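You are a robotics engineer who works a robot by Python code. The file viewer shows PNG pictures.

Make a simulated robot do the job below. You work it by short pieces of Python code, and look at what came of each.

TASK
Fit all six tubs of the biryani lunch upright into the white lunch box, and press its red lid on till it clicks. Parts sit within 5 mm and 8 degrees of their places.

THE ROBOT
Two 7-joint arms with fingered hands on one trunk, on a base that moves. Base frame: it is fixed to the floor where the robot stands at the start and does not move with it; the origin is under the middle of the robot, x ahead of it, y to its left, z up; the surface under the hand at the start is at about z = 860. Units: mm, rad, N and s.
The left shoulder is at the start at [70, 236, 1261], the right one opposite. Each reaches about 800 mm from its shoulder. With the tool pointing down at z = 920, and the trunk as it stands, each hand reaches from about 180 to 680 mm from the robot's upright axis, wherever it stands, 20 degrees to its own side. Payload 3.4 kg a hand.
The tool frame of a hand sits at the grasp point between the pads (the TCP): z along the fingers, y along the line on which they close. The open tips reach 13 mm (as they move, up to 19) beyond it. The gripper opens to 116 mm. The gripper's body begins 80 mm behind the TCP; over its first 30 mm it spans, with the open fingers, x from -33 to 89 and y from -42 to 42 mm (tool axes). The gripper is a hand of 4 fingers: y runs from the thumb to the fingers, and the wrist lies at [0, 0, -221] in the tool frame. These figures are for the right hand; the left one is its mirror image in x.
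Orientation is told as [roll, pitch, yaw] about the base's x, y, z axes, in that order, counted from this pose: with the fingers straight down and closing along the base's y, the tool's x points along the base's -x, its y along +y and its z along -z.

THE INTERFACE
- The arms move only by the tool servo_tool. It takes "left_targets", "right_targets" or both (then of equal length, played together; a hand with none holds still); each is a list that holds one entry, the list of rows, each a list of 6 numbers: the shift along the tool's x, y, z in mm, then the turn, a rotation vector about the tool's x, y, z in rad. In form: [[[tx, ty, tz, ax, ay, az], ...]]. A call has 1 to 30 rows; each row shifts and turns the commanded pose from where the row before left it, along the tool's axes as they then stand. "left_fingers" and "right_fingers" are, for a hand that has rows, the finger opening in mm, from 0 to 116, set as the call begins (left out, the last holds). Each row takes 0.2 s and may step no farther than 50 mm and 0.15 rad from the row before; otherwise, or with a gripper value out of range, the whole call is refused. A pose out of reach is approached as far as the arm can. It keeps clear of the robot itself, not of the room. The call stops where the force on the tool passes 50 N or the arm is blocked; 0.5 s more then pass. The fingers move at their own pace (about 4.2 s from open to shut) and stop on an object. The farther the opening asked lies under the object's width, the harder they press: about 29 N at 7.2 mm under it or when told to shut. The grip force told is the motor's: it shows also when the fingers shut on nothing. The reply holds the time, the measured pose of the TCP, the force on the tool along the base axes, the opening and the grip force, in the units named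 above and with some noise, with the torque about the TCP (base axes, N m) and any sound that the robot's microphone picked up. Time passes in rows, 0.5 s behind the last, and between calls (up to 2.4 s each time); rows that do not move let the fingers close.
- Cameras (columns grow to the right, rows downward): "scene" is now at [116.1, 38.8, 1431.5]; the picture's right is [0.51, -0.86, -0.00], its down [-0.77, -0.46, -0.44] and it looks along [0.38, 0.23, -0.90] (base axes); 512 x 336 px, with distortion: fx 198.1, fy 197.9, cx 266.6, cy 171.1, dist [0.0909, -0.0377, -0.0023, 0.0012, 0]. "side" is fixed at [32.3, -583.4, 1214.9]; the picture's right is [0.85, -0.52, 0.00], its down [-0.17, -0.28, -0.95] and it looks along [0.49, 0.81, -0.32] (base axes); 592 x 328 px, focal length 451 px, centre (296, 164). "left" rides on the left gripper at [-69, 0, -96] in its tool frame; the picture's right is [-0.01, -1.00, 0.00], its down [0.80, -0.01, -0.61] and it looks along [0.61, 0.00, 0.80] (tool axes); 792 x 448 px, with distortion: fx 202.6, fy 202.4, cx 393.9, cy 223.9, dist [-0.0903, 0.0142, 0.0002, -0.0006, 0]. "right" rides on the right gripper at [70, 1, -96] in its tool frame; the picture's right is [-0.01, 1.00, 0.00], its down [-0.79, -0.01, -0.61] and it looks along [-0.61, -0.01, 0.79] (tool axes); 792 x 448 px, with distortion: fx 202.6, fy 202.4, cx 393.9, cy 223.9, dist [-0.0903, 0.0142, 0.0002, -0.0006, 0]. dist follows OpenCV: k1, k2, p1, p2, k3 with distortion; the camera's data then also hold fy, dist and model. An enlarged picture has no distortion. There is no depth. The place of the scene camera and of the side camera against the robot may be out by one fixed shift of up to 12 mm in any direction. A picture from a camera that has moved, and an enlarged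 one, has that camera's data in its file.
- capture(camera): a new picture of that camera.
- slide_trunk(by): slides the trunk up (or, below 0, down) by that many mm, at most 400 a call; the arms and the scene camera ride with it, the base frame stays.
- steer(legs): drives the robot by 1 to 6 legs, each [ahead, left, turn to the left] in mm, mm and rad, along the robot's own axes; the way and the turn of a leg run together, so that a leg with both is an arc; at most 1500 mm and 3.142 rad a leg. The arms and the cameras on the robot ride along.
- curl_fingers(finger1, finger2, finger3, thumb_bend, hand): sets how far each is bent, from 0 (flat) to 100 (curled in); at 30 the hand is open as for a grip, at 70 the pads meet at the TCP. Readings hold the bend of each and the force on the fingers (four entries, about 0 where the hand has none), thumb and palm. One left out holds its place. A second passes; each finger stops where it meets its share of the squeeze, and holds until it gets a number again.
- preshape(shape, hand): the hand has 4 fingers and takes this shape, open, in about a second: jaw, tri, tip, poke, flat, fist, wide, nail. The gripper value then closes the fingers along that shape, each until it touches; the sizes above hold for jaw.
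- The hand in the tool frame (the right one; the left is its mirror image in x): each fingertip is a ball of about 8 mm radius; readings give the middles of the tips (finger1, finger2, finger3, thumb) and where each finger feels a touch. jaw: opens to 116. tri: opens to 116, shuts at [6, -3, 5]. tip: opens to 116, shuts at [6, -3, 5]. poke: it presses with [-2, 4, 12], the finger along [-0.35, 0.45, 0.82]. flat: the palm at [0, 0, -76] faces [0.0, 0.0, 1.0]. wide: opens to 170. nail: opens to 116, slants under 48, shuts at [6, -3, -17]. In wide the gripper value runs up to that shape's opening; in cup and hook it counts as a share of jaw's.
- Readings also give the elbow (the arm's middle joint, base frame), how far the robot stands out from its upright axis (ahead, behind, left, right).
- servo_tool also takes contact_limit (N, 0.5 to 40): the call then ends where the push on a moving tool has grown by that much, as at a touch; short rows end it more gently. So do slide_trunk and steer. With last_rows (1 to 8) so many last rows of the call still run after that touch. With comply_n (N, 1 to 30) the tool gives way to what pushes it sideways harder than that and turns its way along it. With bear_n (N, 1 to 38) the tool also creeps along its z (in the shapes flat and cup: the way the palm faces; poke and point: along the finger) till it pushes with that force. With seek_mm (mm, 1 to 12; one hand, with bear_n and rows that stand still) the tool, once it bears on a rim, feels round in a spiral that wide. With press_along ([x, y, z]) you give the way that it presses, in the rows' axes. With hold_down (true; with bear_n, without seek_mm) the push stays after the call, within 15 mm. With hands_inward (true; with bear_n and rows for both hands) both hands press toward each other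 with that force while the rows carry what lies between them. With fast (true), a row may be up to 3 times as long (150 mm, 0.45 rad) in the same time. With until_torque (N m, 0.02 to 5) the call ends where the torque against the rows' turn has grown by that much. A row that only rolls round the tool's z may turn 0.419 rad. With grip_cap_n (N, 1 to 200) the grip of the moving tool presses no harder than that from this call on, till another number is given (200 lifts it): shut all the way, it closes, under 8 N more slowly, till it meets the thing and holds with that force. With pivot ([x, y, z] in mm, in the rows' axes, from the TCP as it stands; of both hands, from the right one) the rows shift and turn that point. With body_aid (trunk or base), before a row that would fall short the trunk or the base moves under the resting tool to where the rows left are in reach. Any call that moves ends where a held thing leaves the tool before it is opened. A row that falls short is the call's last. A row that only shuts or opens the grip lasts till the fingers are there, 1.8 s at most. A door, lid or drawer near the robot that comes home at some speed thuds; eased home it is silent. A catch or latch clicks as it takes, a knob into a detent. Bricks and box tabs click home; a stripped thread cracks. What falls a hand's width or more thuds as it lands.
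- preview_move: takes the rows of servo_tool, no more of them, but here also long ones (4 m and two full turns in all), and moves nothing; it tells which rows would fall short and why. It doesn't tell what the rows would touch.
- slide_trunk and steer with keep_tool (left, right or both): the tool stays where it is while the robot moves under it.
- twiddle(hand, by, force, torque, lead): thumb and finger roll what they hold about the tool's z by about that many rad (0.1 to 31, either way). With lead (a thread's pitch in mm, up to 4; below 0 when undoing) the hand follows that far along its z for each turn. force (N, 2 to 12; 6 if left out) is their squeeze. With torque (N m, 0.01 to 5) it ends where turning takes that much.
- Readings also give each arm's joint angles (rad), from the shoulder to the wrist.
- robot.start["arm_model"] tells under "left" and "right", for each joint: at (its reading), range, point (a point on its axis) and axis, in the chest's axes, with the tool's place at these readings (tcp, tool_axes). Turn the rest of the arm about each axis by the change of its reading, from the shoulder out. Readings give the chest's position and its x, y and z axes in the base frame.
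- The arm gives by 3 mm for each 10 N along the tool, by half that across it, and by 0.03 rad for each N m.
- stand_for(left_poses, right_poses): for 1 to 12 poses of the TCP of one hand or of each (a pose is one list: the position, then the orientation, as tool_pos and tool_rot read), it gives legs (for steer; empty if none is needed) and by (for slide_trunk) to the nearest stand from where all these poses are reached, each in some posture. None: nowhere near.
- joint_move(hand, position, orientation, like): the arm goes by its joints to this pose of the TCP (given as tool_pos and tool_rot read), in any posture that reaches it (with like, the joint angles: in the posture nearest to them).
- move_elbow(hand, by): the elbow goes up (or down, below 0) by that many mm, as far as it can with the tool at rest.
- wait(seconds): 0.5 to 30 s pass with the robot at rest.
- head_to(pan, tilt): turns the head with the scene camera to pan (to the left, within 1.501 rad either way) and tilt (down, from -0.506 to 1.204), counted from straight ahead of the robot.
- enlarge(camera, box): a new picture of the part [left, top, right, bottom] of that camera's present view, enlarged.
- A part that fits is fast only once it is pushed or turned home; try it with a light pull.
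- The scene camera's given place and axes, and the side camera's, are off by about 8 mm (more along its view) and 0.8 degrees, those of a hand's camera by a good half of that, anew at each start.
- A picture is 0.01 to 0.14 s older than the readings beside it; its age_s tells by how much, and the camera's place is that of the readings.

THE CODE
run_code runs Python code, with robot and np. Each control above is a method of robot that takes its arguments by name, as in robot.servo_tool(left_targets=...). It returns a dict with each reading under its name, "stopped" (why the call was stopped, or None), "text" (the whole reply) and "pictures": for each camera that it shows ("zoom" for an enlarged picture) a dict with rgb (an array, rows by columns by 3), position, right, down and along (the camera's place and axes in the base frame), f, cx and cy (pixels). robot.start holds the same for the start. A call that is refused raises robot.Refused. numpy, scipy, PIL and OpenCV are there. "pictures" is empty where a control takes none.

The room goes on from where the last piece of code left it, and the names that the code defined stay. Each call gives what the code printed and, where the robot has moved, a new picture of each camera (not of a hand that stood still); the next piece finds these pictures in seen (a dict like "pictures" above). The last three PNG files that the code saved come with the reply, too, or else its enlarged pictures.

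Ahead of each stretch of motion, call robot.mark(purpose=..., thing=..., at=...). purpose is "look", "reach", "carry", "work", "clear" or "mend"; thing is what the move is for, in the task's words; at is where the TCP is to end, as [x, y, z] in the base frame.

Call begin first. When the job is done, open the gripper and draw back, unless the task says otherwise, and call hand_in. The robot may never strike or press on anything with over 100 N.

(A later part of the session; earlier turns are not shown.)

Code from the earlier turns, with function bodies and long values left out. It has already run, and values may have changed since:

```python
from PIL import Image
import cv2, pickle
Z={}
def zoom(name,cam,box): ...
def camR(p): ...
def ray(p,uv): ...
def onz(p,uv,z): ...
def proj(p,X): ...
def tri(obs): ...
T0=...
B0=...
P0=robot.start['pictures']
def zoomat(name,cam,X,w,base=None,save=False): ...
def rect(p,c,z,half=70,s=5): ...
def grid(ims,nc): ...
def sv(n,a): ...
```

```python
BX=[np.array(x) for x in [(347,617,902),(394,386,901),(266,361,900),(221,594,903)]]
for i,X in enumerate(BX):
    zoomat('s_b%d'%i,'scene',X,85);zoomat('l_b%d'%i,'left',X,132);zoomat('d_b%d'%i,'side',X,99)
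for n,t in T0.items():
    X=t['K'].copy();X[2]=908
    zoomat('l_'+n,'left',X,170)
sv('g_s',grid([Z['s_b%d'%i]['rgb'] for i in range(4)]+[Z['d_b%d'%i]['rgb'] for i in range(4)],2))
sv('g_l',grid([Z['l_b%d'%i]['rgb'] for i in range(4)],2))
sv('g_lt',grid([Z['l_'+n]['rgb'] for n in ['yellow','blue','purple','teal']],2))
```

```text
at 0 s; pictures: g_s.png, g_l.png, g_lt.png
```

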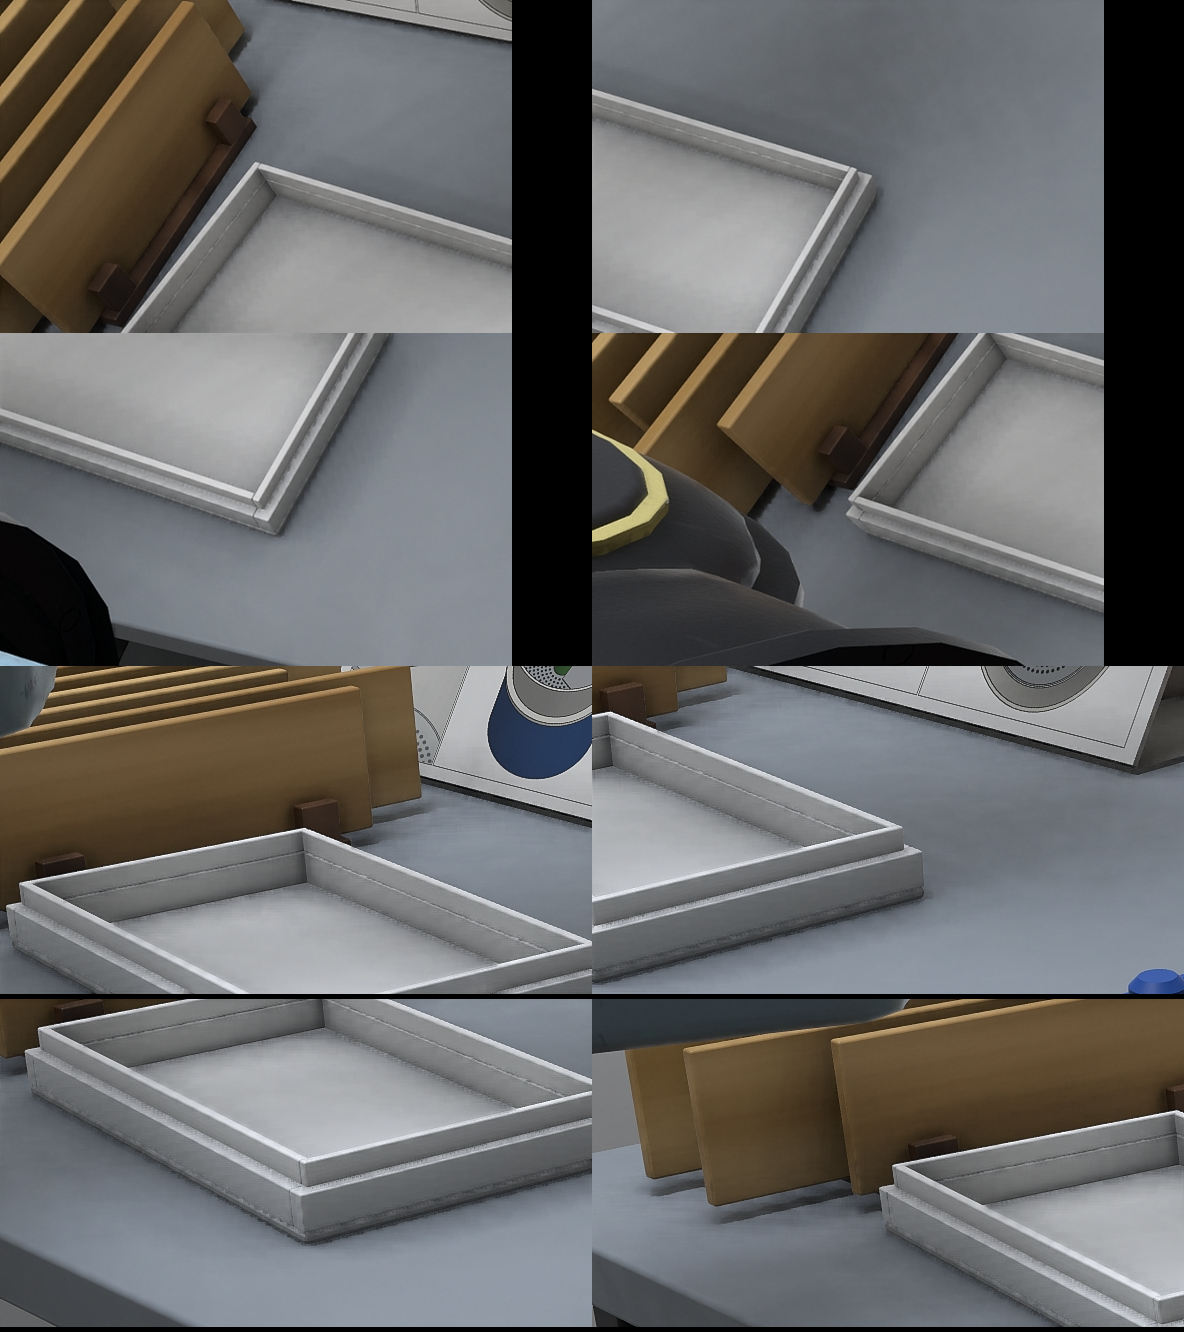

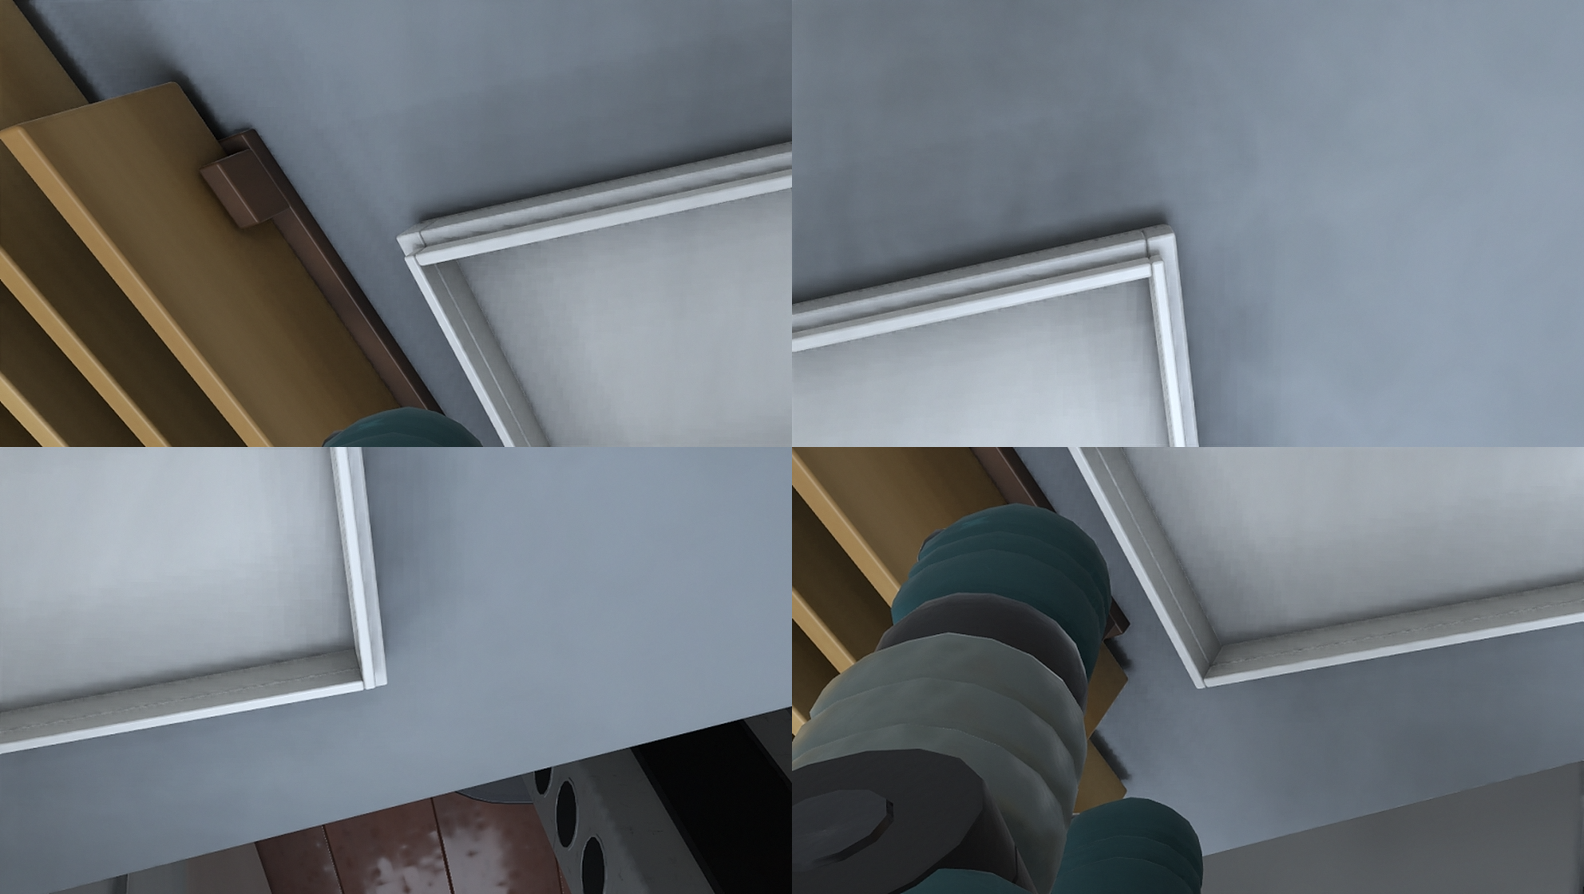

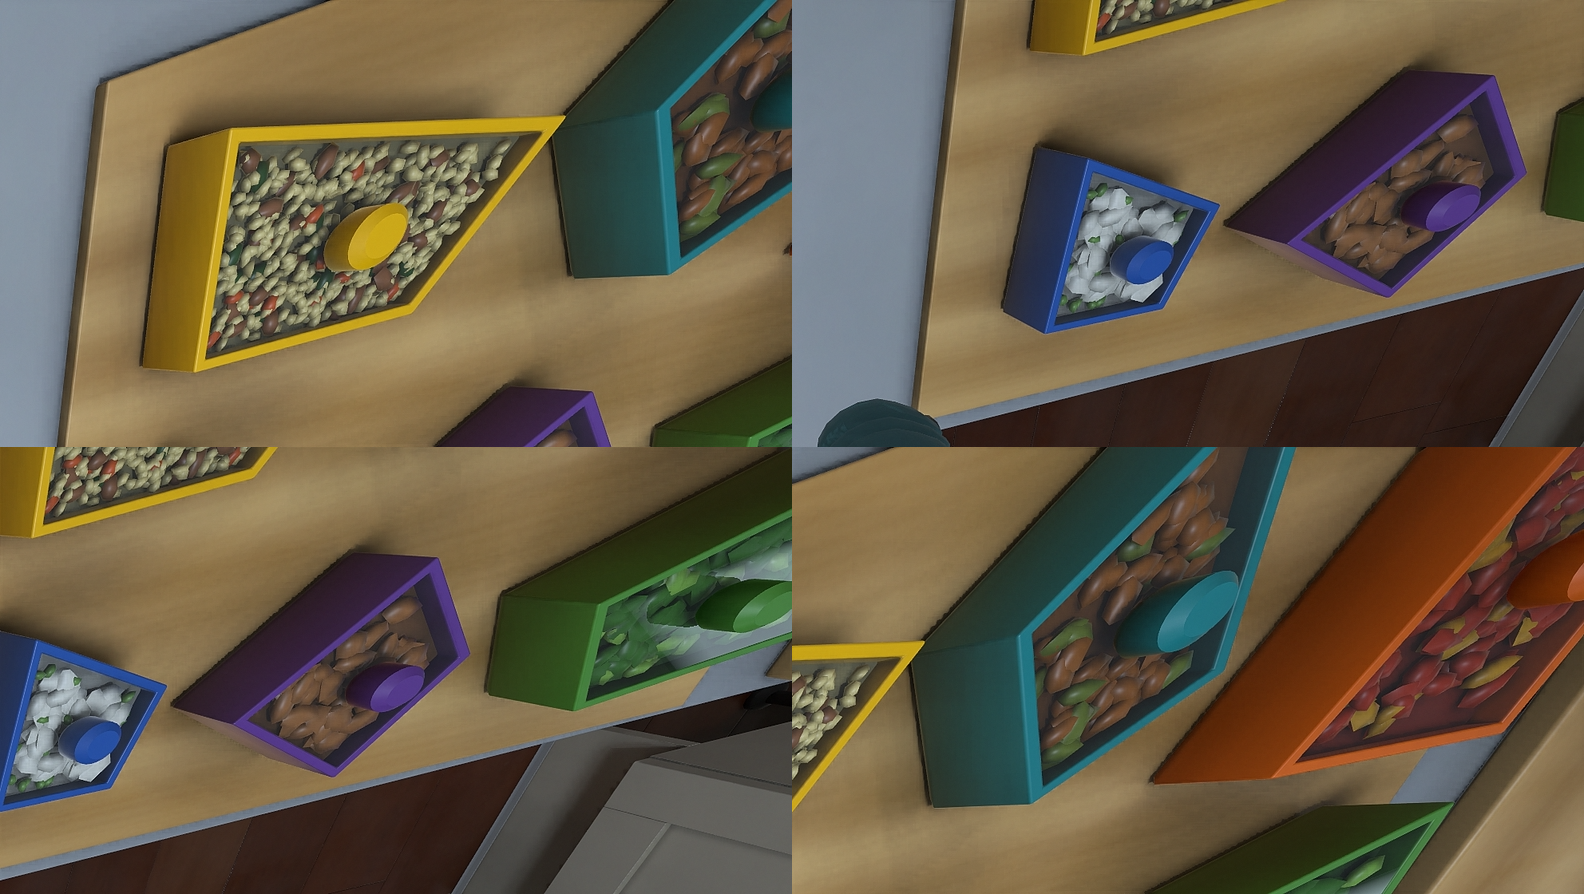

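```python
from scipy.optimize import least_squares
from scipy.spatial.transform import Rotation as Rot
names=list(T0)
A={}
def add(cam,n,off,pts): A[(cam,n)]=[None if q is None else (q[0]-off[0],q[1]-off[1]) for q in pts]
add('s','yellow',(0,0),[(181,76),(372,159),(302,220),(159,183),(256,143)])
add('s','blue',(512,0),[(738,73),(840,160),(799,233),(698,200),(771,153)])
add('s','purple',(1024,0),[(1306,85),(1364,183),(1284,252),(1180,146),(1291,154)])
add('s','teal',(0,333),[(292,408),(326,545),(237,565),(189,467),(269,480)])
add('s','orange',(512,333),[(846,435),(828,594),(684,545),(747,423),(787,485)])
add('s','green',(1024,333),[(1374,433),(1386,577),(1214,557),(1179,448),(1301,492)])
add('r','yellow',(0,0),[(503,331),(193,340),(274,184),(525,119),(391,259)])
add('r','blue',(792,0),[(1237,392),(1056,324),(1099,129),(1291,67),(1195,230)])
add('r','purple',(0,447),[(395,867),(267,740),(335,505),(550,620),(391,690)])
add('r','teal',(792,447),[(1180,842),(1066,655),(1175,540),(1295,677),(1185,703)])
add('r','orange',(0,894),[(374,1262),(282,1014),(490,974),(493,1215),(404,1143)])
add('r','green',(792,894),[(1176,1313),(1055,1093),(1253,965),(1368,1134),(1200,1139)])
add('d','yellow',(0,0),[(284,86),(462,168),(311,183),(161,133),(302,100)])
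add('d','blue',(592,0),[(936,92),(983,161),(864,187),(767,148),(886,101)])
add('d','purple',(1184,0),[(1602,102),(1590,177),(1402,193),(1366,102),(1489,93)])
add('d','teal',(0,328),[(442,429),(364,513),(211,505),(237,435),(315,424)])
add('d','orange',(592,328),[(1095,451),(907,544),(708,467),(932,412),(914,418)])
add('d','green',(1184,328),[(1711,458),(1585,558),(1325,479),(1385,404),(1500,418)])
add('l','yellow',(0,0),[(230,128),(566,115),(412,313),(195,372),(384,234)])
add('l','blue',(792,0),[(1088,160),(1221,204),(1163,309),(1045,334),(1153,262)])
add('l','purple',(0,447),[(439,557),(470,655),(334,777),(235,724),(400,689)])
add('l','teal',(792,447),[None,(1226,669),(1033,803),(1019,635),(1203,609)])
BO={'s':[(257,162),(264,168),(259,170),(258,166)],'d':[(305,162),(311,160),(304,163),(301,166)],'l':[(405,257),(371,260),(374,241),(408,241)]}
BI={'l':[(421,266),(361,277),(363,234),(414,232)]}
BF={('l',2):(356,200),('l',3):(430,198),('s',0):(276,194),('d',0):(307,215)}
def corr(p,c):
    # c: shift (cam axes) and rotation (cam axes)
    q=dict(p);R=camR(p); U,_,Vt=np.linalg.svd(R);R=U@Vt
    q['position']=np.array(p['position'])+R.T@c[:3]
    R2=Rot.from_rotvec(c[3:]).as_matrix().T@R
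    q['right'],q['down'],q['along']=R2; return q
def R2(a): return np.array([[np.cos(a),-np.sin(a)],[np.sin(a),np.cos(a)]])
def boxc(cx,cy,a,w,l,z):
    q=np.array([[w,l],[w,-l],[-w,-l],[-w,l]])/2@R2(a).T+[cx,cy]; return np.c_[q,np.full(4,z)]
cams='srdl'
def unpack(x):
    C={c:x[6*i:6*i+6] for i,c in enumerate(cams)}; T=x[24:84].reshape(6,5,2); return C,T,x[84],x[85],x[86:]
def res(x,pr=True):
    C,T,zt,zk,b=unpack(x);r=[]
    for (c,n),pts in A.items():
        p=corr(Z[c+'_'+n],C[c]);X=np.c_[T[names.index(n)],[zt]*4+[zk]];uv=proj(p,X)
        for i,q in enumerate(pts):
            if q is not None: r+=list((uv[i]-q)/(1.0 if c!='l' else 1.5))
    Xo=boxc(*b[:6]);Xi=boxc(b[0],b[1],b[2],b[3]-2*b[6],b[4]-2*b[6],b[5]);Xf=Xi.copy();Xf[:,2]=b[7]
    for c in BO:
        for i in range(4):
            p=corr(Z[c+'_b%d'%i],C[c]); r+=list(proj(p,Xo[i])[0]-BO[c][i])
            if c in BI: r+=list(proj(p,Xi[i])[0]-BI[c][i])
            if (c,i) in BF: r+=list((proj(p,Xf[i])[0]-BF[c,i])/1.5)
    if pr:
        for c in cams:
            s=(6,.01) if c in 'sd' else (3,.006)
            r+=list(C[c][:3]/s[0])+list(C[c][3:]/s[1])
    return np.array(r)
T=np.array([[onz(Z['r_'+n],A['r',n][i],913 if i<4 else 930)[:2] for i in range(5)] for n in names])
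x0=np.r_[np.zeros(24),T.ravel(),913,930,307,490,0.2,130,238,902,3,878]
sol=least_squares(res,x0,x_scale='jac');C,T,zt,zk,b=unpack(sol.x)
print(np.sqrt(np.mean(res(sol.x,False)**2)))
sd=np.sqrt(np.diag(np.linalg.inv(sol.jac.T@sol.jac)))
for c in cams: print(c,C[c][:3],np.degrees(C[c][3:]))
print(zt,zk,b,np.degrees(b[2]),sd[84:],sd[24:26])
def desc(Q):
    e=np.roll(Q,-1,0)-Q;L=np.linalg.norm(e,axis=1);u=e/L[:,None]
    ang=np.degrees(np.arccos(np.sum(-np.roll(u,1,0)*u,1)));ar=0.5*np.sum(Q[:,0]*np.roll(Q[:,1],-1)-Q[:,1]*np.roll(Q[:,0],-1))
    return L,ang,ar
for n,t in zip(names,T): print(n,t[4],*desc(t[:4]))
print(sum(desc(t[:4])[2] for t in T),(b[3]-2*b[6])*(b[4]-2*b[6]))
```

```text
0.8955396127272653
s [1.6  5.05 0.94] [-0.16 -0.22 -0.33]
r [ 1.27 -0.49 -4.9 ] [ 0.1  -0.39 -0.68]
d [ 0.96 11.71  4.38] [-0.07 -0.39  0.29]
l [ 0.41 -2.82 -2.53] [0.5  0.4  0.61]
903.0971971302725 918.3857198841589 [304.15 492.01   0.19 132.31 245.06 889.5    3.72 865.88] 11.074895691217616 [2.73 2.67 2.34 2.94 0.   0.77 1.43 2.79 0.15 2.94] [2.19 2.09]
yellow [481.28 130.81] [113.96  55.82  77.3   72.7 ] [ 72.97  72.13 120.11  94.79] -5827.11236273999
blue [367.36 107.28] [69.45 44.24 51.22 75.87] [ 61.45 105.76 102.27  90.52] -3421.5347100663566
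purple [389.21  -8.22] [55.86 55.34 68.48 74.1 ] [ 83.96 108.    89.91  78.14] -3952.960832273934
teal [518.63   6.91] [85.02 49.05 62.42 72.27] [ 59.35 104.74  88.92 106.99] -4173.78018316057
orange [ 530.38 -112.52] [94.83 69.94 85.79 51.12] [ 76.91  90.12  76.3  116.68] -5275.828094246164
green [ 419.55 -133.1 ] [69.38 74.75 51.27 92.18] [ 73.92  94.2  101.67  90.21] -4948.566563313292
-27599.782745800305 29669.690531491302
at 0 s; pictures: none, as the robot has not moved
```

```python
SH={n:T[i][:4]-T[i][4] for i,n in enumerate(names)}   # outline about the knob, as it lies at the start
K0={n:T[i][4].copy() for i,n in enumerate(names)}
def centroid(Q):
    c=Q[:,0]*np.roll(Q[:,1],-1)-Q[:,1]*np.roll(Q[:,0],-1); return ((Q+np.roll(Q,-1,0))*c[:,None]).sum(0)/(3*c.sum())
for n in names: print(n,'centroid-knob',centroid(SH[n]))
# box frame: u short (x), v long (y). clockwise: +u wall runs toward -v, -v wall runs toward -u, -u wall toward +v, +v wall toward +u
WALL=[('teal',2,'+u'),('yellow',0,'+u'),('purple',1,'+u'),('purple',2,'-v'),('green',2,'-v'),('green',3,'-u'),('blue',1,'-u'),('orange',0,'-u'),('orange',1,'+v'),('teal',1,'+v')]
ADJ=[('teal',3,'yellow',3),('yellow',1,'purple',0),('purple',3,'green',1),('green',0,'blue',0),('blue',2,'orange',3),('orange',2,'teal',0),('yellow',2,'blue',3)]
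WD={'+u':-np.pi/2,'-v':np.pi,'-u':np.pi/2,'+v':0}
def layout(SH,Wi,Li):
    x0=[]
    init={'teal':(30,75),'yellow':(30,0),'purple':(30,-85),'green':(-30,-80),'blue':(-35,0),'orange':(-30,75)}
    for n in names:
        _,e,w=[q for q in WALL if q[0]==n][0]; d=SH[n][(e+1)%4]-SH[n][e]
        x0+=[*init[n],WD[w]-np.arctan2(d[1],d[0])]
    def pl(x): return {n:SH[n]@R2(x[3*i+2]).T+x[3*i:3*i+2] for i,n in enumerate(names)}
    def r(x):
        P=pl(x);o=[]
        for n,e,w in WALL:
            for q in (P[n][e],P[n][(e+1)%4]):
                o.append({'+u':Wi/2-q[0],'-u':Wi/2+q[0],'+v':Li/2-q[1],'-v':Li/2+q[1]}[w]-(x[18] if w[1]=='u' else x[19]))
        for a,i,c,j in ADJ:
            for (a,i,c,j) in ((a,i,c,j),(c,j,a,i)):
                d=P[a][(i+1)%4]-P[a][i];nn=np.array([-d[1],d[0]])/np.linalg.norm(d)
                for q in (P[c][j],P[c][(j+1)%4]): o.append(0.7*((q-P[a][i])@nn-x[20]))
        return np.array(o)
    s=least_squares(r,np.r_[x0,1,1,2]); return s.x,pl(s.x),r(s.x)
LX,LP,rr=layout(SH,b[3]-2*b[6],b[4]-2*b[6])
print(LX[18:],rr)
wrap=lambda a:(a+np.pi)%(2*np.pi)-np.pi
for i,n in enumerate(names): print(n,LX[3*i:3*i+2],'turn A',np.degrees(wrap(LX[3*i+2]+b[2])),'B',np.degrees(wrap(LX[3*i+2]+b[2]+np.pi)))
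im=np.full((600,1100,3),255,np.uint8)
COL=dict(yellow=(220,170,0),blue=(30,70,200),purple=(120,40,160),teal=(0,130,140),orange=(230,90,0),green=(40,150,30))
for n in names: cv2.fillPoly(im,[np.int32(np.c_[550-4*LP[n][:,1],300-4*LP[n][:,0]])],COL[n])
sv('lay',im)
L0=dict(r=[(222,146),(472,84),(549,367),(360,399)],d=[(349,228),(61,156),(278,42),(531,91)],s=[(341,279),(168,246),(182,49),None])
for i in range(4):
    print(tri([(corr(Z[c+'_lid'],C[c]),L0[c][i]) for c in 'rds' if L0[c][i]]))
zoomat('r_h','right',[700,-20,920],132);zoomat('d_h','side',[700,-20,920],99)
sv('g_h',grid([Z['r_h']['rgb'],Z['d_h']['rgb']],2))
top=rect(corr(P0['scene'],C['s']),(450,200),860,half=700,s=0.7);top2=rect(corr(P0['right'],C['r']),(450,200),860,half=700,s=0.7);sv('top',grid([top,top2],2))
```

```text
yellow centroid-knob [2.07 2.7 ]
blue centroid-knob [1.34 2.52]
purple centroid-knob [-0.03  1.52]
teal centroid-knob [ 2.69 -0.14]
orange centroid-knob [-1.89 -1.62]
green centroid-knob [ 2.08 -2.14]
[1.13 0.19 3.01] [ 0.02  0.27 -0.07 -0.1  -0.02 -0.11 -0.03 -0.04 -0.03  0.1  -0.02 -0.11 -0.16 -0.   -0.05  0.34 -0.01  0.14  0.3  -0.43  0.1  -0.15 -0.15  0.1  -0.03  0.
  0.   -0.03 -0.03 -0.06 -0.06 -0.04  0.04 -0.01 -0.01  0.04  0.27 -0.22 -0.22  0.27  0.06  0.13  0.13  0.06  0.11 -0.2  -0.21  0.11]
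yellow [30.38 -4.26] turn A 9.169851849794808 B -170.83014815020522
blue [-32.13  -3.03] turn A -80.01947313787825 B 99.98052686212175
purple [ 30.72 -87.06] turn A 121.45920818119254 B -58.54079181880746
teal [32.23 82.18] turn A -124.98084072732347 B 55.01915927267653
orange [-30.4   74.48] turn A -89.1522106261454 B 90.8477893738546
green [-32.23 -78.06] turn A 155.24234152480327 B -24.75765847519679
(array([ 657.37, -131.22,  902.85]), [np.float64(0.7221973852256155), np.float64(0.7839635159909532), np.float64(0.3831373650402665)])
(array([615.75,   5.66, 902.09]), [np.float64(0.7668224942012346), np.float64(0.793690077008483), np.float64(0.6557311073810475)])
(array([860.95,  80.74, 902.37]), [np.float64(0.755948165442362), np.float64(0.9788455987037026), np.float64(0.8656670935704273)])
(array([901.35, -56.85, 903.43]), [np.float64(0.07946937247158814), np.float64(0.0794693724718007)])
code5:13: RuntimeWarning: overflow encountered in cast
  uv=proj(p,X).astype(np.float32)
at 0 s; pictures: lay.png, g_h.png, top.png
```

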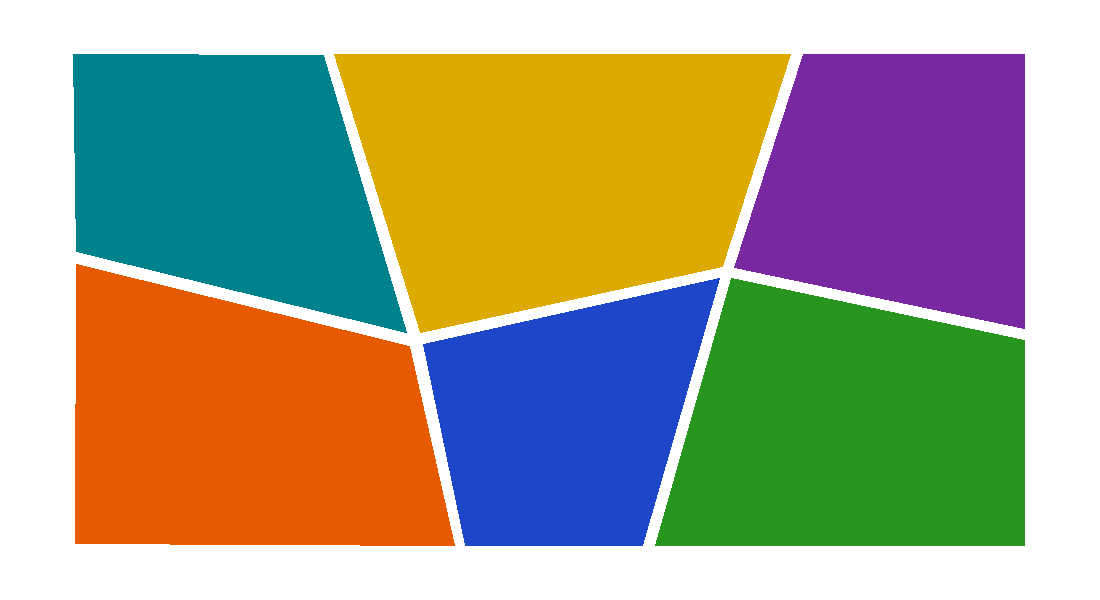

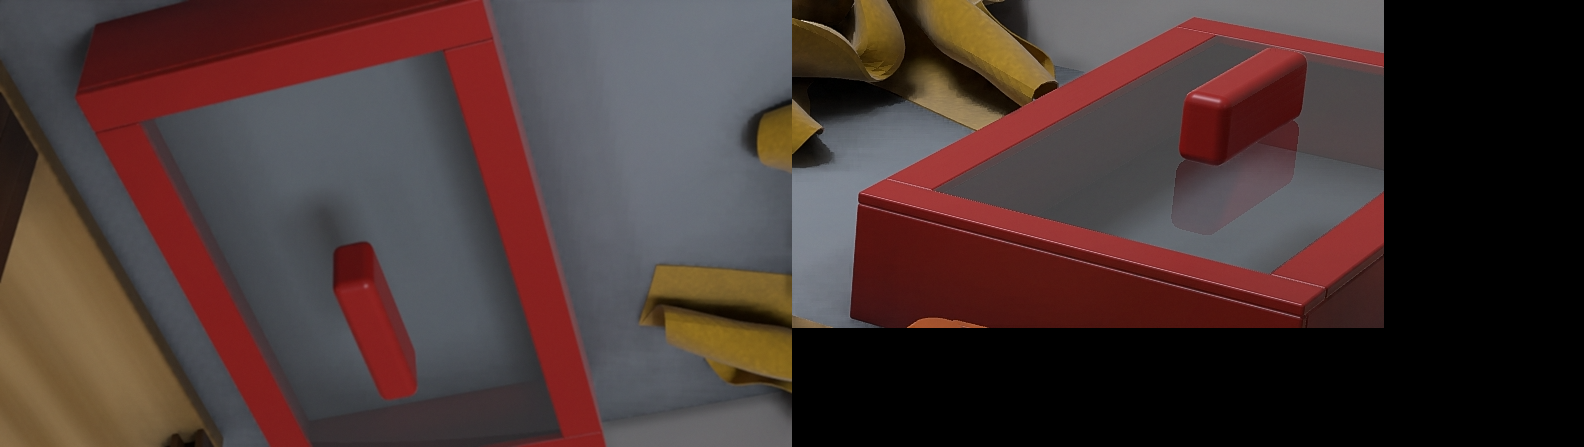

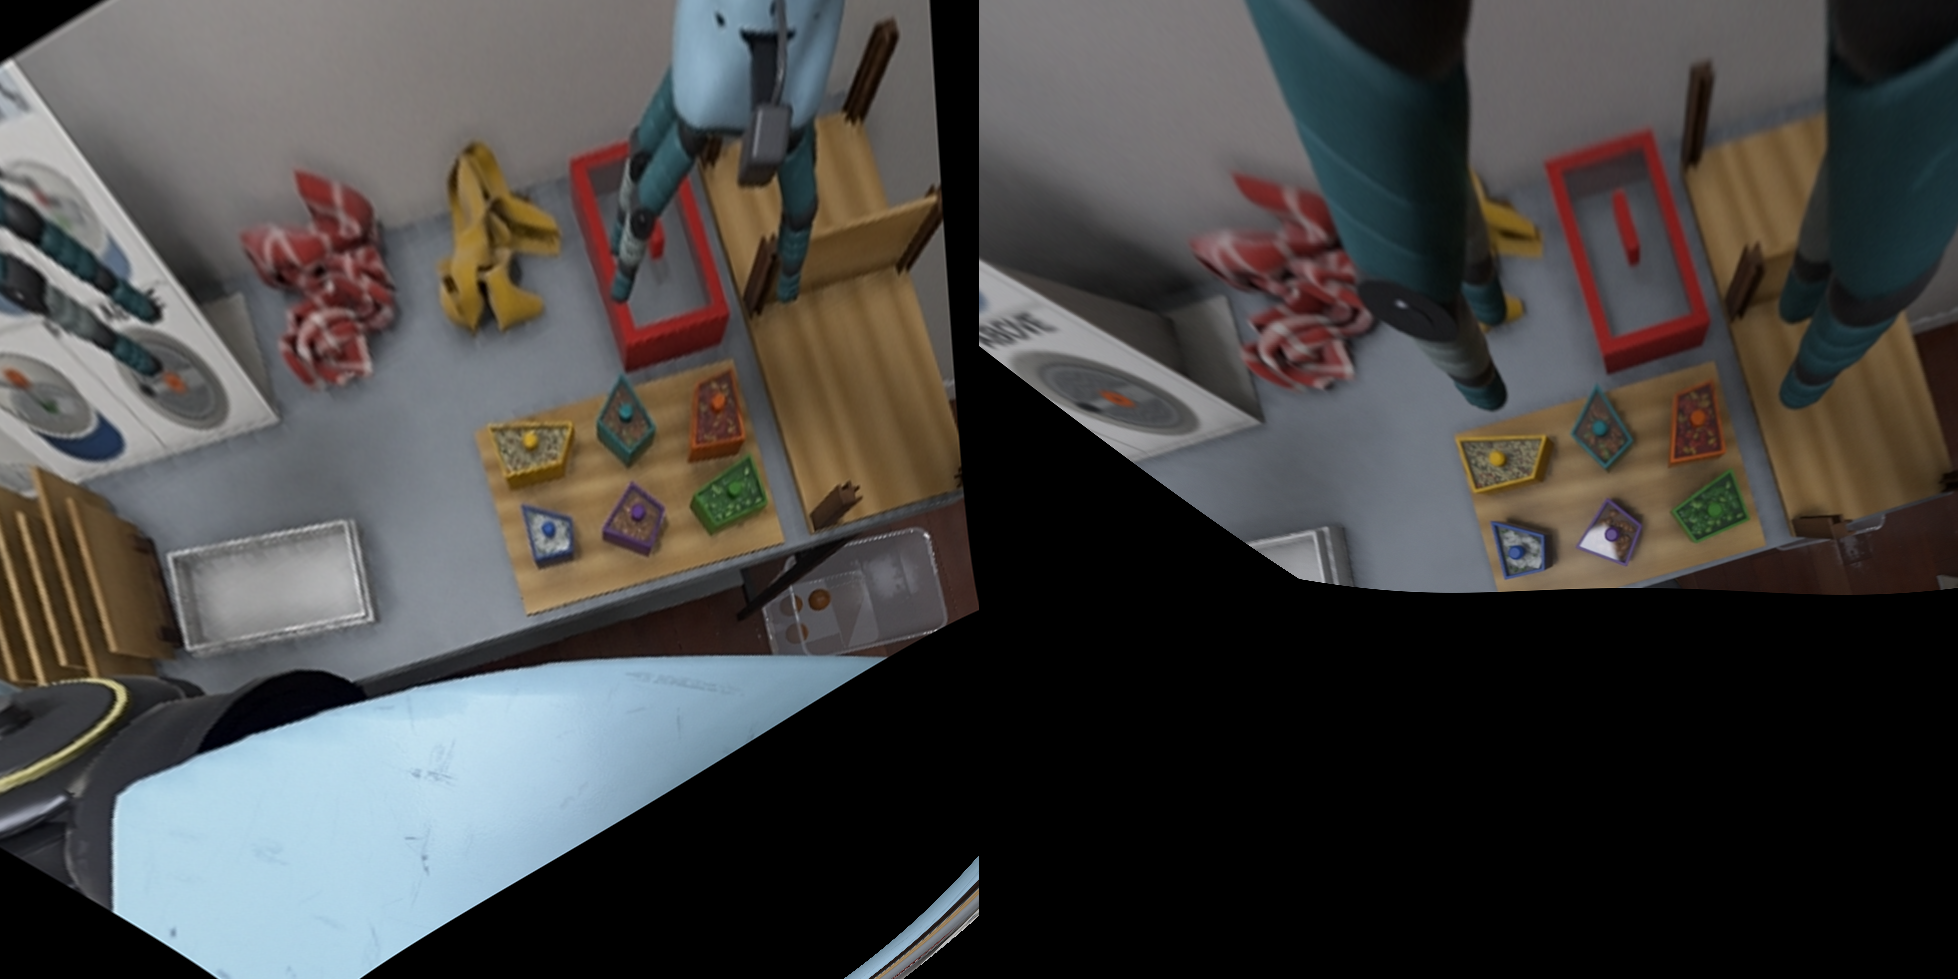

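```python
AM=robot.start['arm_model']
def FK(h,q,allp=False):
    m=AM[h];R=np.eye(3);t=np.zeros(3);pts=[];axs=[]
    for i in range(7):
        p=np.array(m['point'][i]);a=np.array(m['axis'][i]);a=a/np.linalg.norm(a)
        pts.append(R@p+t);axs.append(R@a)
        Ri=Rot.from_rotvec(a*(q[i]-m['at'][i])).as_matrix()
        t=R@(p-Ri@p)+t;R=R@Ri
    P=R@np.array(m['tcp'])+t;Rt=R@np.array(m['tool_axes']).T
    return (P,Rt,np.array(pts),np.array(axs)) if allp else (P,Rt)
q=np.array(AM['left']['at']);
for e in (0.035,0.3,0.6,1.0,2.5):
    q[3]=e;_,_,pts,_=FK('left',q,True);print(e,np.linalg.norm(pts[5]-pts[1]))
tub=[[*K0[n],917,0,0,0] for n in names]
bx=[[330,580,915,0,0,0],[290,410,915,0,0,0],[255,560,915,0,0,0]]
lid=[[759,-25,917,0,0,0.295]]
for nm,kw in dict(L=dict(left_poses=tub+bx),Ll=dict(left_poses=tub+bx+lid),Llid=dict(left_poses=lid),Llb=dict(left_poses=lid+[[304,492,935,0,0,1.76]]),R=dict(right_poses=tub+bx),Rl=dict(right_poses=tub+bx+lid),Rlid=dict(right_poses=lid)).items():
    print(nm,robot.stand_for(**kw)['text'])
ps=corr(P0['scene'],C['s'])
print([onz(ps,uv,860) for uv in [(181,184),(262,202),(330,220),(400,238)]])
zoom('r_base','right',[150,0,560,130]);zoom('d_low','side',[40,160,420,328]);zoom('l_base','left',[380,160,792,448])
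```

```text
0.035 577.9160116369866
0.3 579.0993776088568
0.6 568.2262343666793
1.0 534.0194463962512
2.5 237.99489271222677
L legs: [[0.0, 0.0, -0.524]]
by: 0.0
Ll legs: [[150.0, 0.0, 0.0], [0.0, 0.0, -0.524]]
by: 100.0
Llid legs: [[150.0, -75.0, 0.0], [0.0, 0.0, -0.524]]
by: 0.0
Llb legs: [[150.0, -75.0, 0.0], [0.0, 0.0, -0.524]]
by: 0.0
R legs: [[75.0, 225.0, 0.0], [0.0, 0.0, 1.047]]
by: 100.0
Rl legs: [[75.0, 225.0, 0.0], [0.0, 0.0, 1.047]]
by: 100.0
Rlid legs: [[150.0, 0.0, 0.0], [0.0, 0.0, 0.524]]
by: -100.0
[array([179.63, 381.  , 860.  ]), array([257.53, 138.46, 860.  ]), array([312.09, -52.83, 860.  ]), array([ 363.74, -226.11,  860.  ])]
r_base {'position': array([ 403.7,  -43.1, 1217.2]), 'right': array([ 0.01,  1.  , -0.  ]), 'down': array([ 0.8 , -0.01,  0.61]), 'along': array([ 0.61, -0.01, -0.8 ]), 'f': 336.4, 'cx': 470.4, 'cy': 496.1, 'age_s': 0.116, 'rgb': (447, 792, 3)}
d_low {'position': array([  32.3, -583.4, 1214.9]), 'right': array([ 0.85, -0.52,  0.  ]), 'down': array([-0.17, -0.28, -0.95]), 'along': array([ 0.49,  0.81, -0.32]), 'f': 702.0, 'cx': 398.8, 'cy': 72.5, 'age_s': 0.116, 'rgb': (328, 592, 3)}
l_base {'position': array([ 452.4,  423. , 1253.8]), 'right': array([ 0.01, -1.  ,  0.  ]), 'down': array([-0.79, -0.01,  0.61]), 'along': array([-0.61, -0.  , -0.79]), 'f': 271.8, 'cx': 108.2, 'cy': 95.8, 'age_s': 0.107, 'rgb': (447, 792, 3)}
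at 0 s; pictures: scene, side, r_base.png, d_low.png, l_base.png
```

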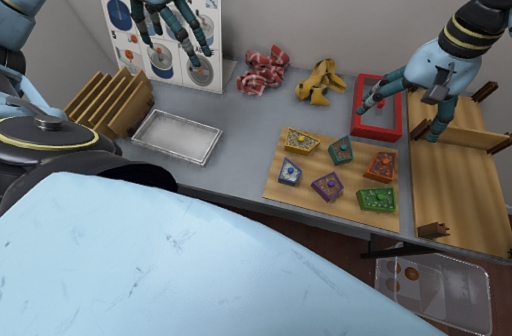

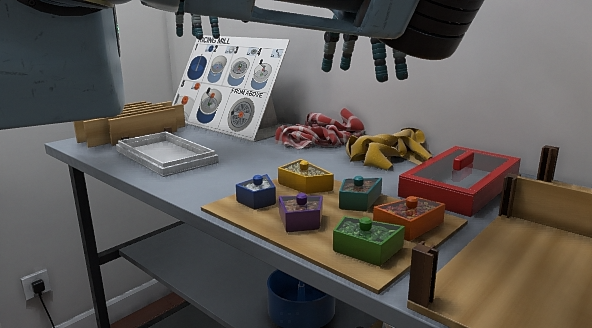

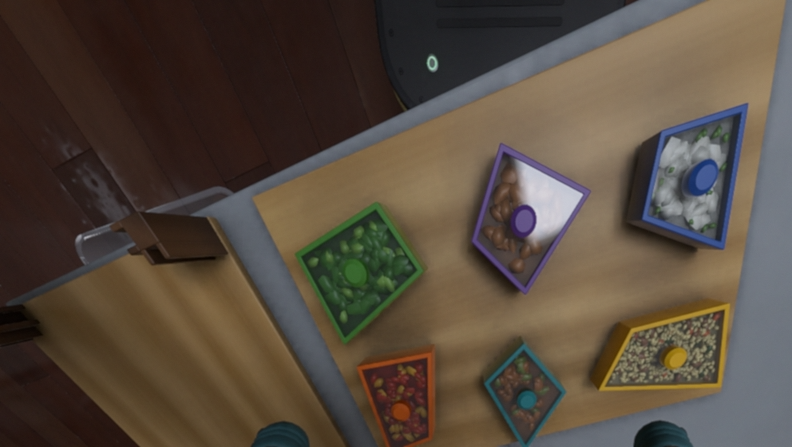

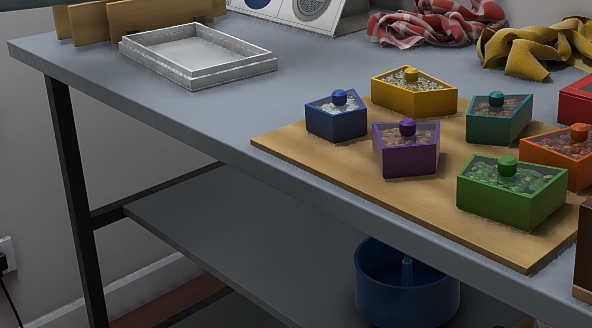

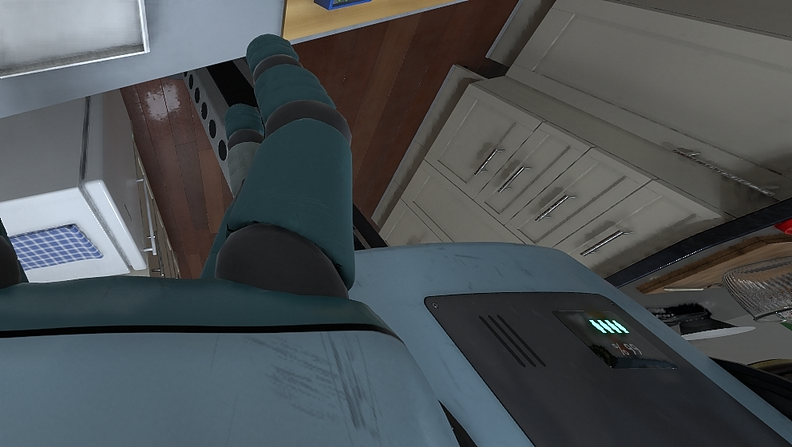

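```python
from scipy.interpolate import CubicSpline, BSpline
R0=np.diag([-1.,1,-1])
def RT(rpy): return Rot.from_euler('xyz',rpy).as_matrix()@R0
def rpy_of(R): return Rot.from_matrix(R@R0).as_euler('xyz')
CMD={h:[np.array(robot.start[h+'_tool_pos']),np.array(robot.start[h+'_tool_rot'])] for h in ('left','right')}
def path(p0,r0,ctrl,r1,n=None,vmax=46,wmax=0.145,rspan=(0,1)):
    """B-spline through control points, eased; rpy (unwrapped) blended over rspan of the time"""
    P=np.array([p0]+list(ctrl),float);k=min(2,len(P)-1)
    kn=np.r_[[0]*k,np.linspace(0,1,len(P)-k+1),[1]*k];sp=BSpline(kn,P,k)(np.linspace(0,1,600))
    s=np.r_[0,np.cumsum(np.linalg.norm(np.diff(sp,axis=0),axis=1))]
    r0=np.array(r0,float);r1=np.array(r1,float)
    def ease(t,a=0.3):
        t=np.clip(t,0,1);v=1/(1-a)
        return np.where(t<a,v*t*t/(2*a),np.where(t>1-a,1-v*(1-t)**2/(2*a),v*(t-a/2)))
    for m in ([n] if n else range(1,80)):
        t=np.arange(m+1)/m;e=ease(t)*s[-1]
        pos=np.array([np.interp(e,s,sp[:,i]) for i in range(3)]).T
        f=ease((t-rspan[0])/(rspan[1]-rspan[0]),0.12);rr=r0+f[:,None]*(r1-r0)
        if np.linalg.norm(np.diff(pos,axis=0),axis=1).max()<=vmax and np.linalg.norm(np.diff(rr,axis=0),axis=1).max()<=wmax: break
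    return pos,rr
def rows(pos,rr):
    o=[]
    for i in range(len(pos)-1):
        Ra,Rb=RT(rr[i]),RT(rr[i+1]);o.append([float(v) for v in np.r_[Ra.T@(pos[i+1]-pos[i]),Rot.from_matrix(Ra.T@Rb).as_rotvec()]])
    return o
def prev(h,poses):
    pos=[CMD[h][0]]+[np.array(p[:3],float) for p in poses];rr=[CMD[h][1]]+[np.array([0,0,np.radians(p[3])]) for p in poses]
    return robot.preview_move(**{h+'_targets':[rows(pos,rr)]})['text']
def goalB(n):
    i=names.index(n);return b[:2]+R2(b[2]+np.pi)@LX[3*i:3*i+2]
GY=dict(purple=(40,-18.5),yellow=(-30,159),teal=(100,155),green=(100,75),blue=(10,110),orange=(40,131))
for n,(a,c) in GY.items():
    g=goalB(n);k=K0[n]
    print(n,g,prev('left',[(*k,1000,a),(*k,917,a),(*k,990,a),(420,330,990,(a+c)/2),(*g,990,c),(*g,915,c)]))
print(prev('right',[(430,-330,1120,-25)]))
```

```text
purple [257.28 571.55] left hand would fall short: row 1, 2, 3 (row 1: the arm would meet the other arm; short by 17.0 mm and 0.017 rad; another posture of the arm reaches the last pose; with body_aid the robot looks for a place from which the rows are in reach)
left fingertips at the last pose, as now bent (base frame): [[296.0, 627.0, 910.0], [260.0, 639.0, 910.0], [218.0, 514.0, 910.0], [254.0, 502.0, 910.0]]
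yellow [273.51 490.36] every row is in reach
left fingertips at the last pose, as now bent (base frame): [[231.0, 435.0, 910.0], [267.0, 421.0, 910.0], [314.0, 544.0, 910.0], [279.0, 558.0, 910.0]]
teal [288.31 405.17] left hand would fall short: row 1, 2, 3, 4 (row 1: the arm would meet the other arm; short by 36.0 mm and 0.14 rad; another posture of the arm reaches the last pose; with body_aid the robot looks for a place from which the rows are in reach)
left fingertips at the last pose, as now bent (base frame): [[242.0, 353.0, 910.0], [277.0, 337.0, 910.0], [333.0, 456.0, 910.0], [298.0, 472.0, 910.0]]
green [320.78 574.81] left hand would fall short: row 1, 2, 3, 4 (row 1: the arm would meet the other arm; short by 146.0 mm and 0.454 rad; another posture of the arm reaches the last pose; with body_aid the robot looks for a place from which the rows are in reach)
left fingertips at the last pose, as now bent (base frame): [[261.0, 609.0, 910.0], [252.0, 573.0, 910.0], [379.0, 538.0, 910.0], [389.0, 575.0, 910.0]]
blue [335.1  501.16] every row is in reach
left fingertips at the last pose, as now bent (base frame): [[266.0, 496.0, 910.0], [279.0, 460.0, 910.0], [403.0, 505.0, 910.0], [390.0, 541.0, 910.0]]
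orange [348.29 424.76] left hand would fall short: row 1, 2, 3, 4 (row 1: the arm would meet the other arm; short by 161.0 mm and 0.192 rad; another posture of the arm reaches the last pose; with body_aid the robot looks for a place from which the rows are in reach)
left fingertips at the last pose, as now bent (base frame): [[285.0, 395.0, 910.0], [310.0, 366.0, 910.0], [410.0, 453.0, 910.0], [385.0, 481.0, 910.0]]
every row is in reach
right fingertips at the last pose, as now bent (base frame): [[440.0, -264.0, 1115.0], [474.0, -280.0, 1115.0], [418.0, -399.0, 1114.0], [384.0, -383.0, 1114.0]]
at 0 s; pictures: scene, side
```

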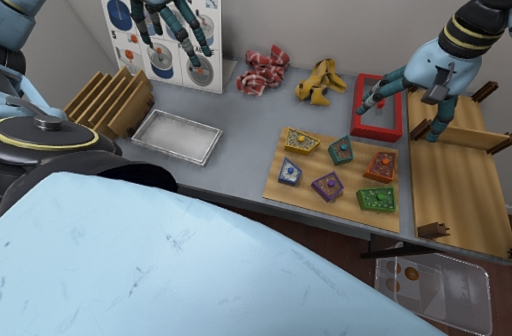

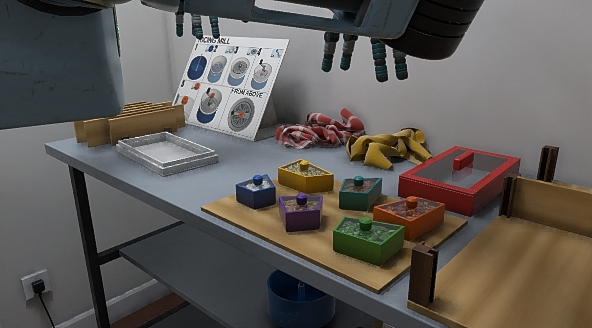

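```python
def show(r,h='left'):
    print('stopped:',r['stopped'])
    for k in ('t',h+'_tool_pos',h+'_tool_rot',h+'_wrist_force',h+'_wrist_torque',h+'_gripper_width',h+'_grasp_force',h+'_finger forces',h+'_fingertips',h+'_joint angles',h+'_elbow','chest position'):
        if k in r: print(k,r[k])
    for l in r['text'].split('\n'):
        if not l.startswith(('left_','right_','t:','chest','trunk','robot x','stands','head')): print('>',l)
robot.mark(purpose='reach',thing='purple tub',at=[389,-8,918])
r=robot.preshape(shape='tri',hand='left');print(r['text'])
pl_,rl_=path(*CMD['left'],[(440,200,1120),(392,-2,1050),(389,-8,975)],[0,0,np.radians(40)],vmax=42)
n_=len(pl_)-1
pr_,rr_=path(*CMD['right'],[(420,-380,1125)],[0,0,-0.45])
print(n_,len(pr_)-1)
rowsR=rows(pr_,rr_)+[[0.]*6]*(n_-len(pr_)+1)
print(robot.preview_move(left_targets=[rows(pl_,rl_)],right_targets=[rowsR])['text'])
```

```text
t: 0.9
left_tool_pos: [382.1, 422.4, 1159.3]
left_tool_rot: [-0.001, 0.001, 0.001]
left_wrist_force: [0.0, 0.7, 0.5]
left_wrist_torque: [-0.02, 0.03, -0.02]
left_gripper_width: 116.1
left_grasp_force: 0.0
left_shape: tri
left_bend: [30.0, 30.0, 30.0, 30.0]
left_finger forces: [0.1, 0.0, 0.1, 0.0, 0.1, 0.1]
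left_fingertips: [[-18.3, 66.0, 4.9], [19.5, 66.0, 5.1], [19.7, -66.0, 4.6], [-19.8, -66.4, 5.2]]
left_joint angles: [0.782, 1.459, -0.351, 1.915, -1.496, 2.005, -1.15]
left_elbow: [115.8, 505.3, 1251.5]
right_tool_pos: [471.9, -42.6, 1121.0]
right_tool_rot: [-0.003, 0.001, 0.0]
right_wrist_force: [0.1, -0.8, -0.1]
right_wrist_torque: [-0.01, -0.01, 0.0]
right_gripper_width: 116.1
right_grasp_force: 0.1
right_shape: jaw
right_bend: [30.0, 30.0, 30.0, 30.0]
right_finger forces: [0.0, 0.1, 0.0, 0.0, 0.0, 0.0]
right_fingertips: [[18.8, 66.3, 5.1], [-18.9, 66.4, 5.3], [-18.6, -66.0, 5.0], [19.4, -67.1, 5.6]]
right_joint angles: [1.363, 0.284, -1.058, 1.562, 1.346, -2.014, -0.396]
right_elbow: [336.3, -288.6, 1219.1]
trunk travel left (down, up): [-768.0, 172.0]
robot x, y, heading: [-2.1, -1.9, 0.004]
stands out: [519.0, 263.0, 572.0, 359.0]
chest position: [3.3, 1.2, 1259.8]
chest axes: [[1.0, 0.0, -0.0025], [0.0, 1.0, -0.0014], [0.0025, 0.0014, 1.0]]
head pan, tilt: [0.534, 1.108]
18 11
every row is in reach
left fingertips at the last pose, as now bent (base frame): [[360.0, 54.0, 970.0], [331.0, 29.0, 970.0], [415.0, -72.0, 970.0], [444.0, -47.0, 970.0]]
right fingertips at the last pose, as now bent (base frame): [[431.0, -314.0, 1120.0], [465.0, -330.0, 1120.0], [407.0, -449.0, 1119.0], [373.0, -433.0, 1119.0]]
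at 1 s; pictures: scene, side
```

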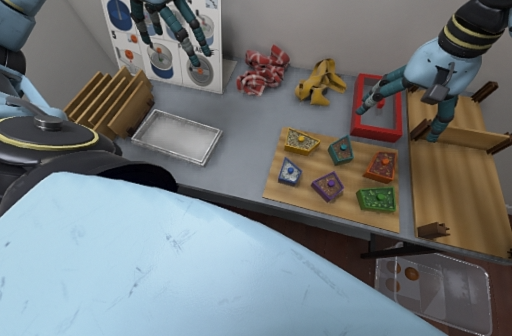

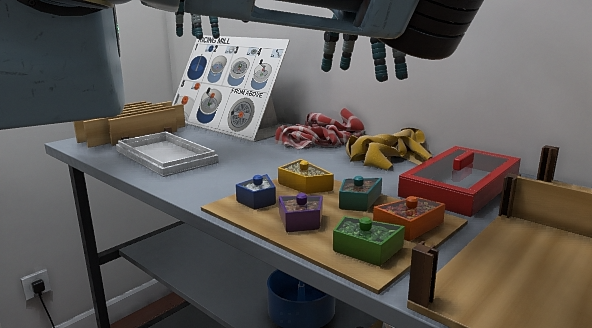

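```python
LOG=[]
robot.mark(purpose='reach',thing='purple tub',at=[389,-8,975])
r=robot.servo_tool(left_targets=[rows(pl_,rl_)],right_targets=[rowsR],left_fingers=40)
CMD['left']=[pl_[-1],rl_[-1]];CMD['right']=[pr_[-1],rr_[-1]];LOG.append((CMD['left'],r));show(r);print(r['left_bend'],r['right_tool_pos'],r['right_elbow'])
```

```text
stopped: None
t 5.9
left_tool_pos [386.9, -8.9, 974.5]
left_tool_rot [0.001, -0.002, 0.699]
left_wrist_force [-0.2, 0.5, 0.3]
left_wrist_torque [0.02, -0.02, 0.01]
left_gripper_width 39.7
left_grasp_force 0.0
left_finger forces [0.0, 0.0, 0.1, 0.0, 0.0, 0.0]
left_fingertips [[-19.1, 28.3, 4.7], [19.3, 27.5, 4.3], [19.5, -27.7, 4.2], [-19.1, -27.8, 4.3]]
left_joint angles [1.33, 0.312, -1.529, 1.808, -1.803, 1.593, 0.616]
left_elbow [332.2, 294.1, 1197.5]
chest position [2.6, -0.1, 1259.1]
> left joints allow a turn about the tool's z of: [3.491, -2.618]
> right joints allow a turn about the tool's z of: [3.491, -2.269]
[56.0, 56.0, 56.0, 57.0] [419.1, -382.0, 1124.3] [144.7, -504.4, 1267.7]
at 6 s; pictures: scene, right, left, side
```

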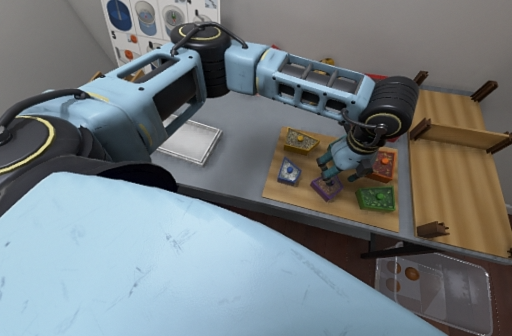

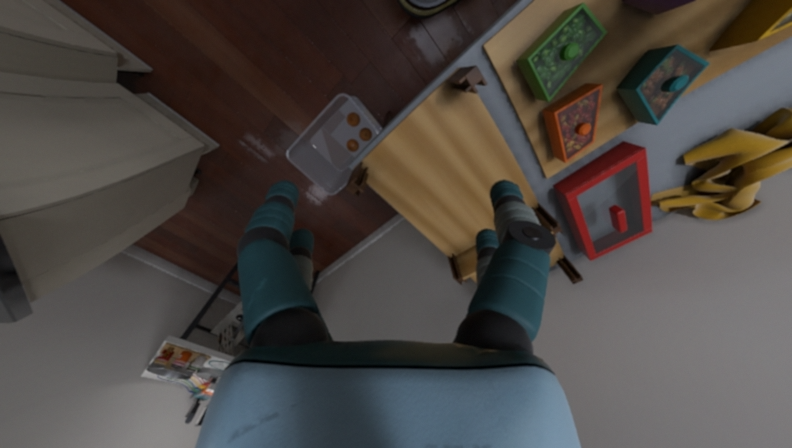

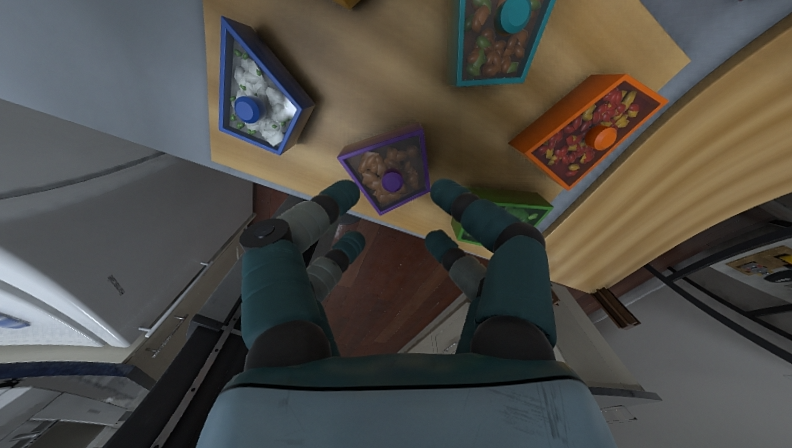

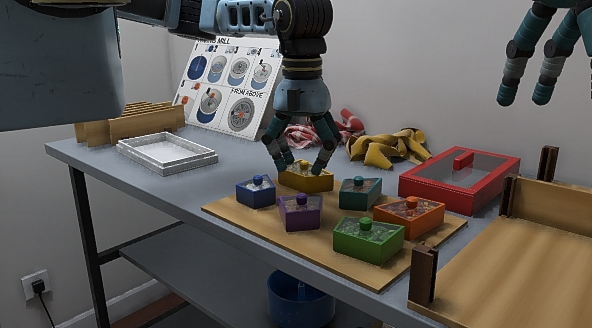

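```python
def intool(r,p,h='left'):
    R=RT(r[h+'_tool_rot']);return R.T@(p['position']-np.array(r[h+'_tool_pos'])),(camR(p)@R).round(4).tolist()
print(intool(robot.start,P0['left']));print(intool(r,r['pictures']['left']));print(intool(r,seen['left']))
print(intool(robot.start,P0['right'],'right'));print(intool(r,seen['right'],'right'))
for i in range(3):
    c_=robot.capture(camera='left');print(c_.keys() if i==0 else '',c_.get('left_tool_pos'),c_.get('t'),c_['pictures']['left']['position'])
print(seen['scene']['position'],seen['left']['position'],r['pictures']['left']['position'])
P1=dict(seen)
zoom('l1_purple','left',[290,110,490,260]);zoomat('d1_hand','side',[389,-8,950],190,base=P1,save=True)
zoom('l1_all','left',[200,0,690,230])
```

```text
(array([-70.11,   0.43, -94.87]), [[-0.0064, -1.0, 0.0004], [0.7946, -0.0053, -0.607], [0.6071, -0.0035, 0.7946]])
Traceback (most recent call last):
  File "code13", line 4, in <module>
    print(intool(robot.start,P0['left']));print(intool(r,r['pictures']['left']));print(intool(r,seen['left']))
                                                         ~~~~~~~~~~~~~^^^^^^^^
KeyError: 'left'
at 6 s; pictures: none, as the robot has not moved
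```

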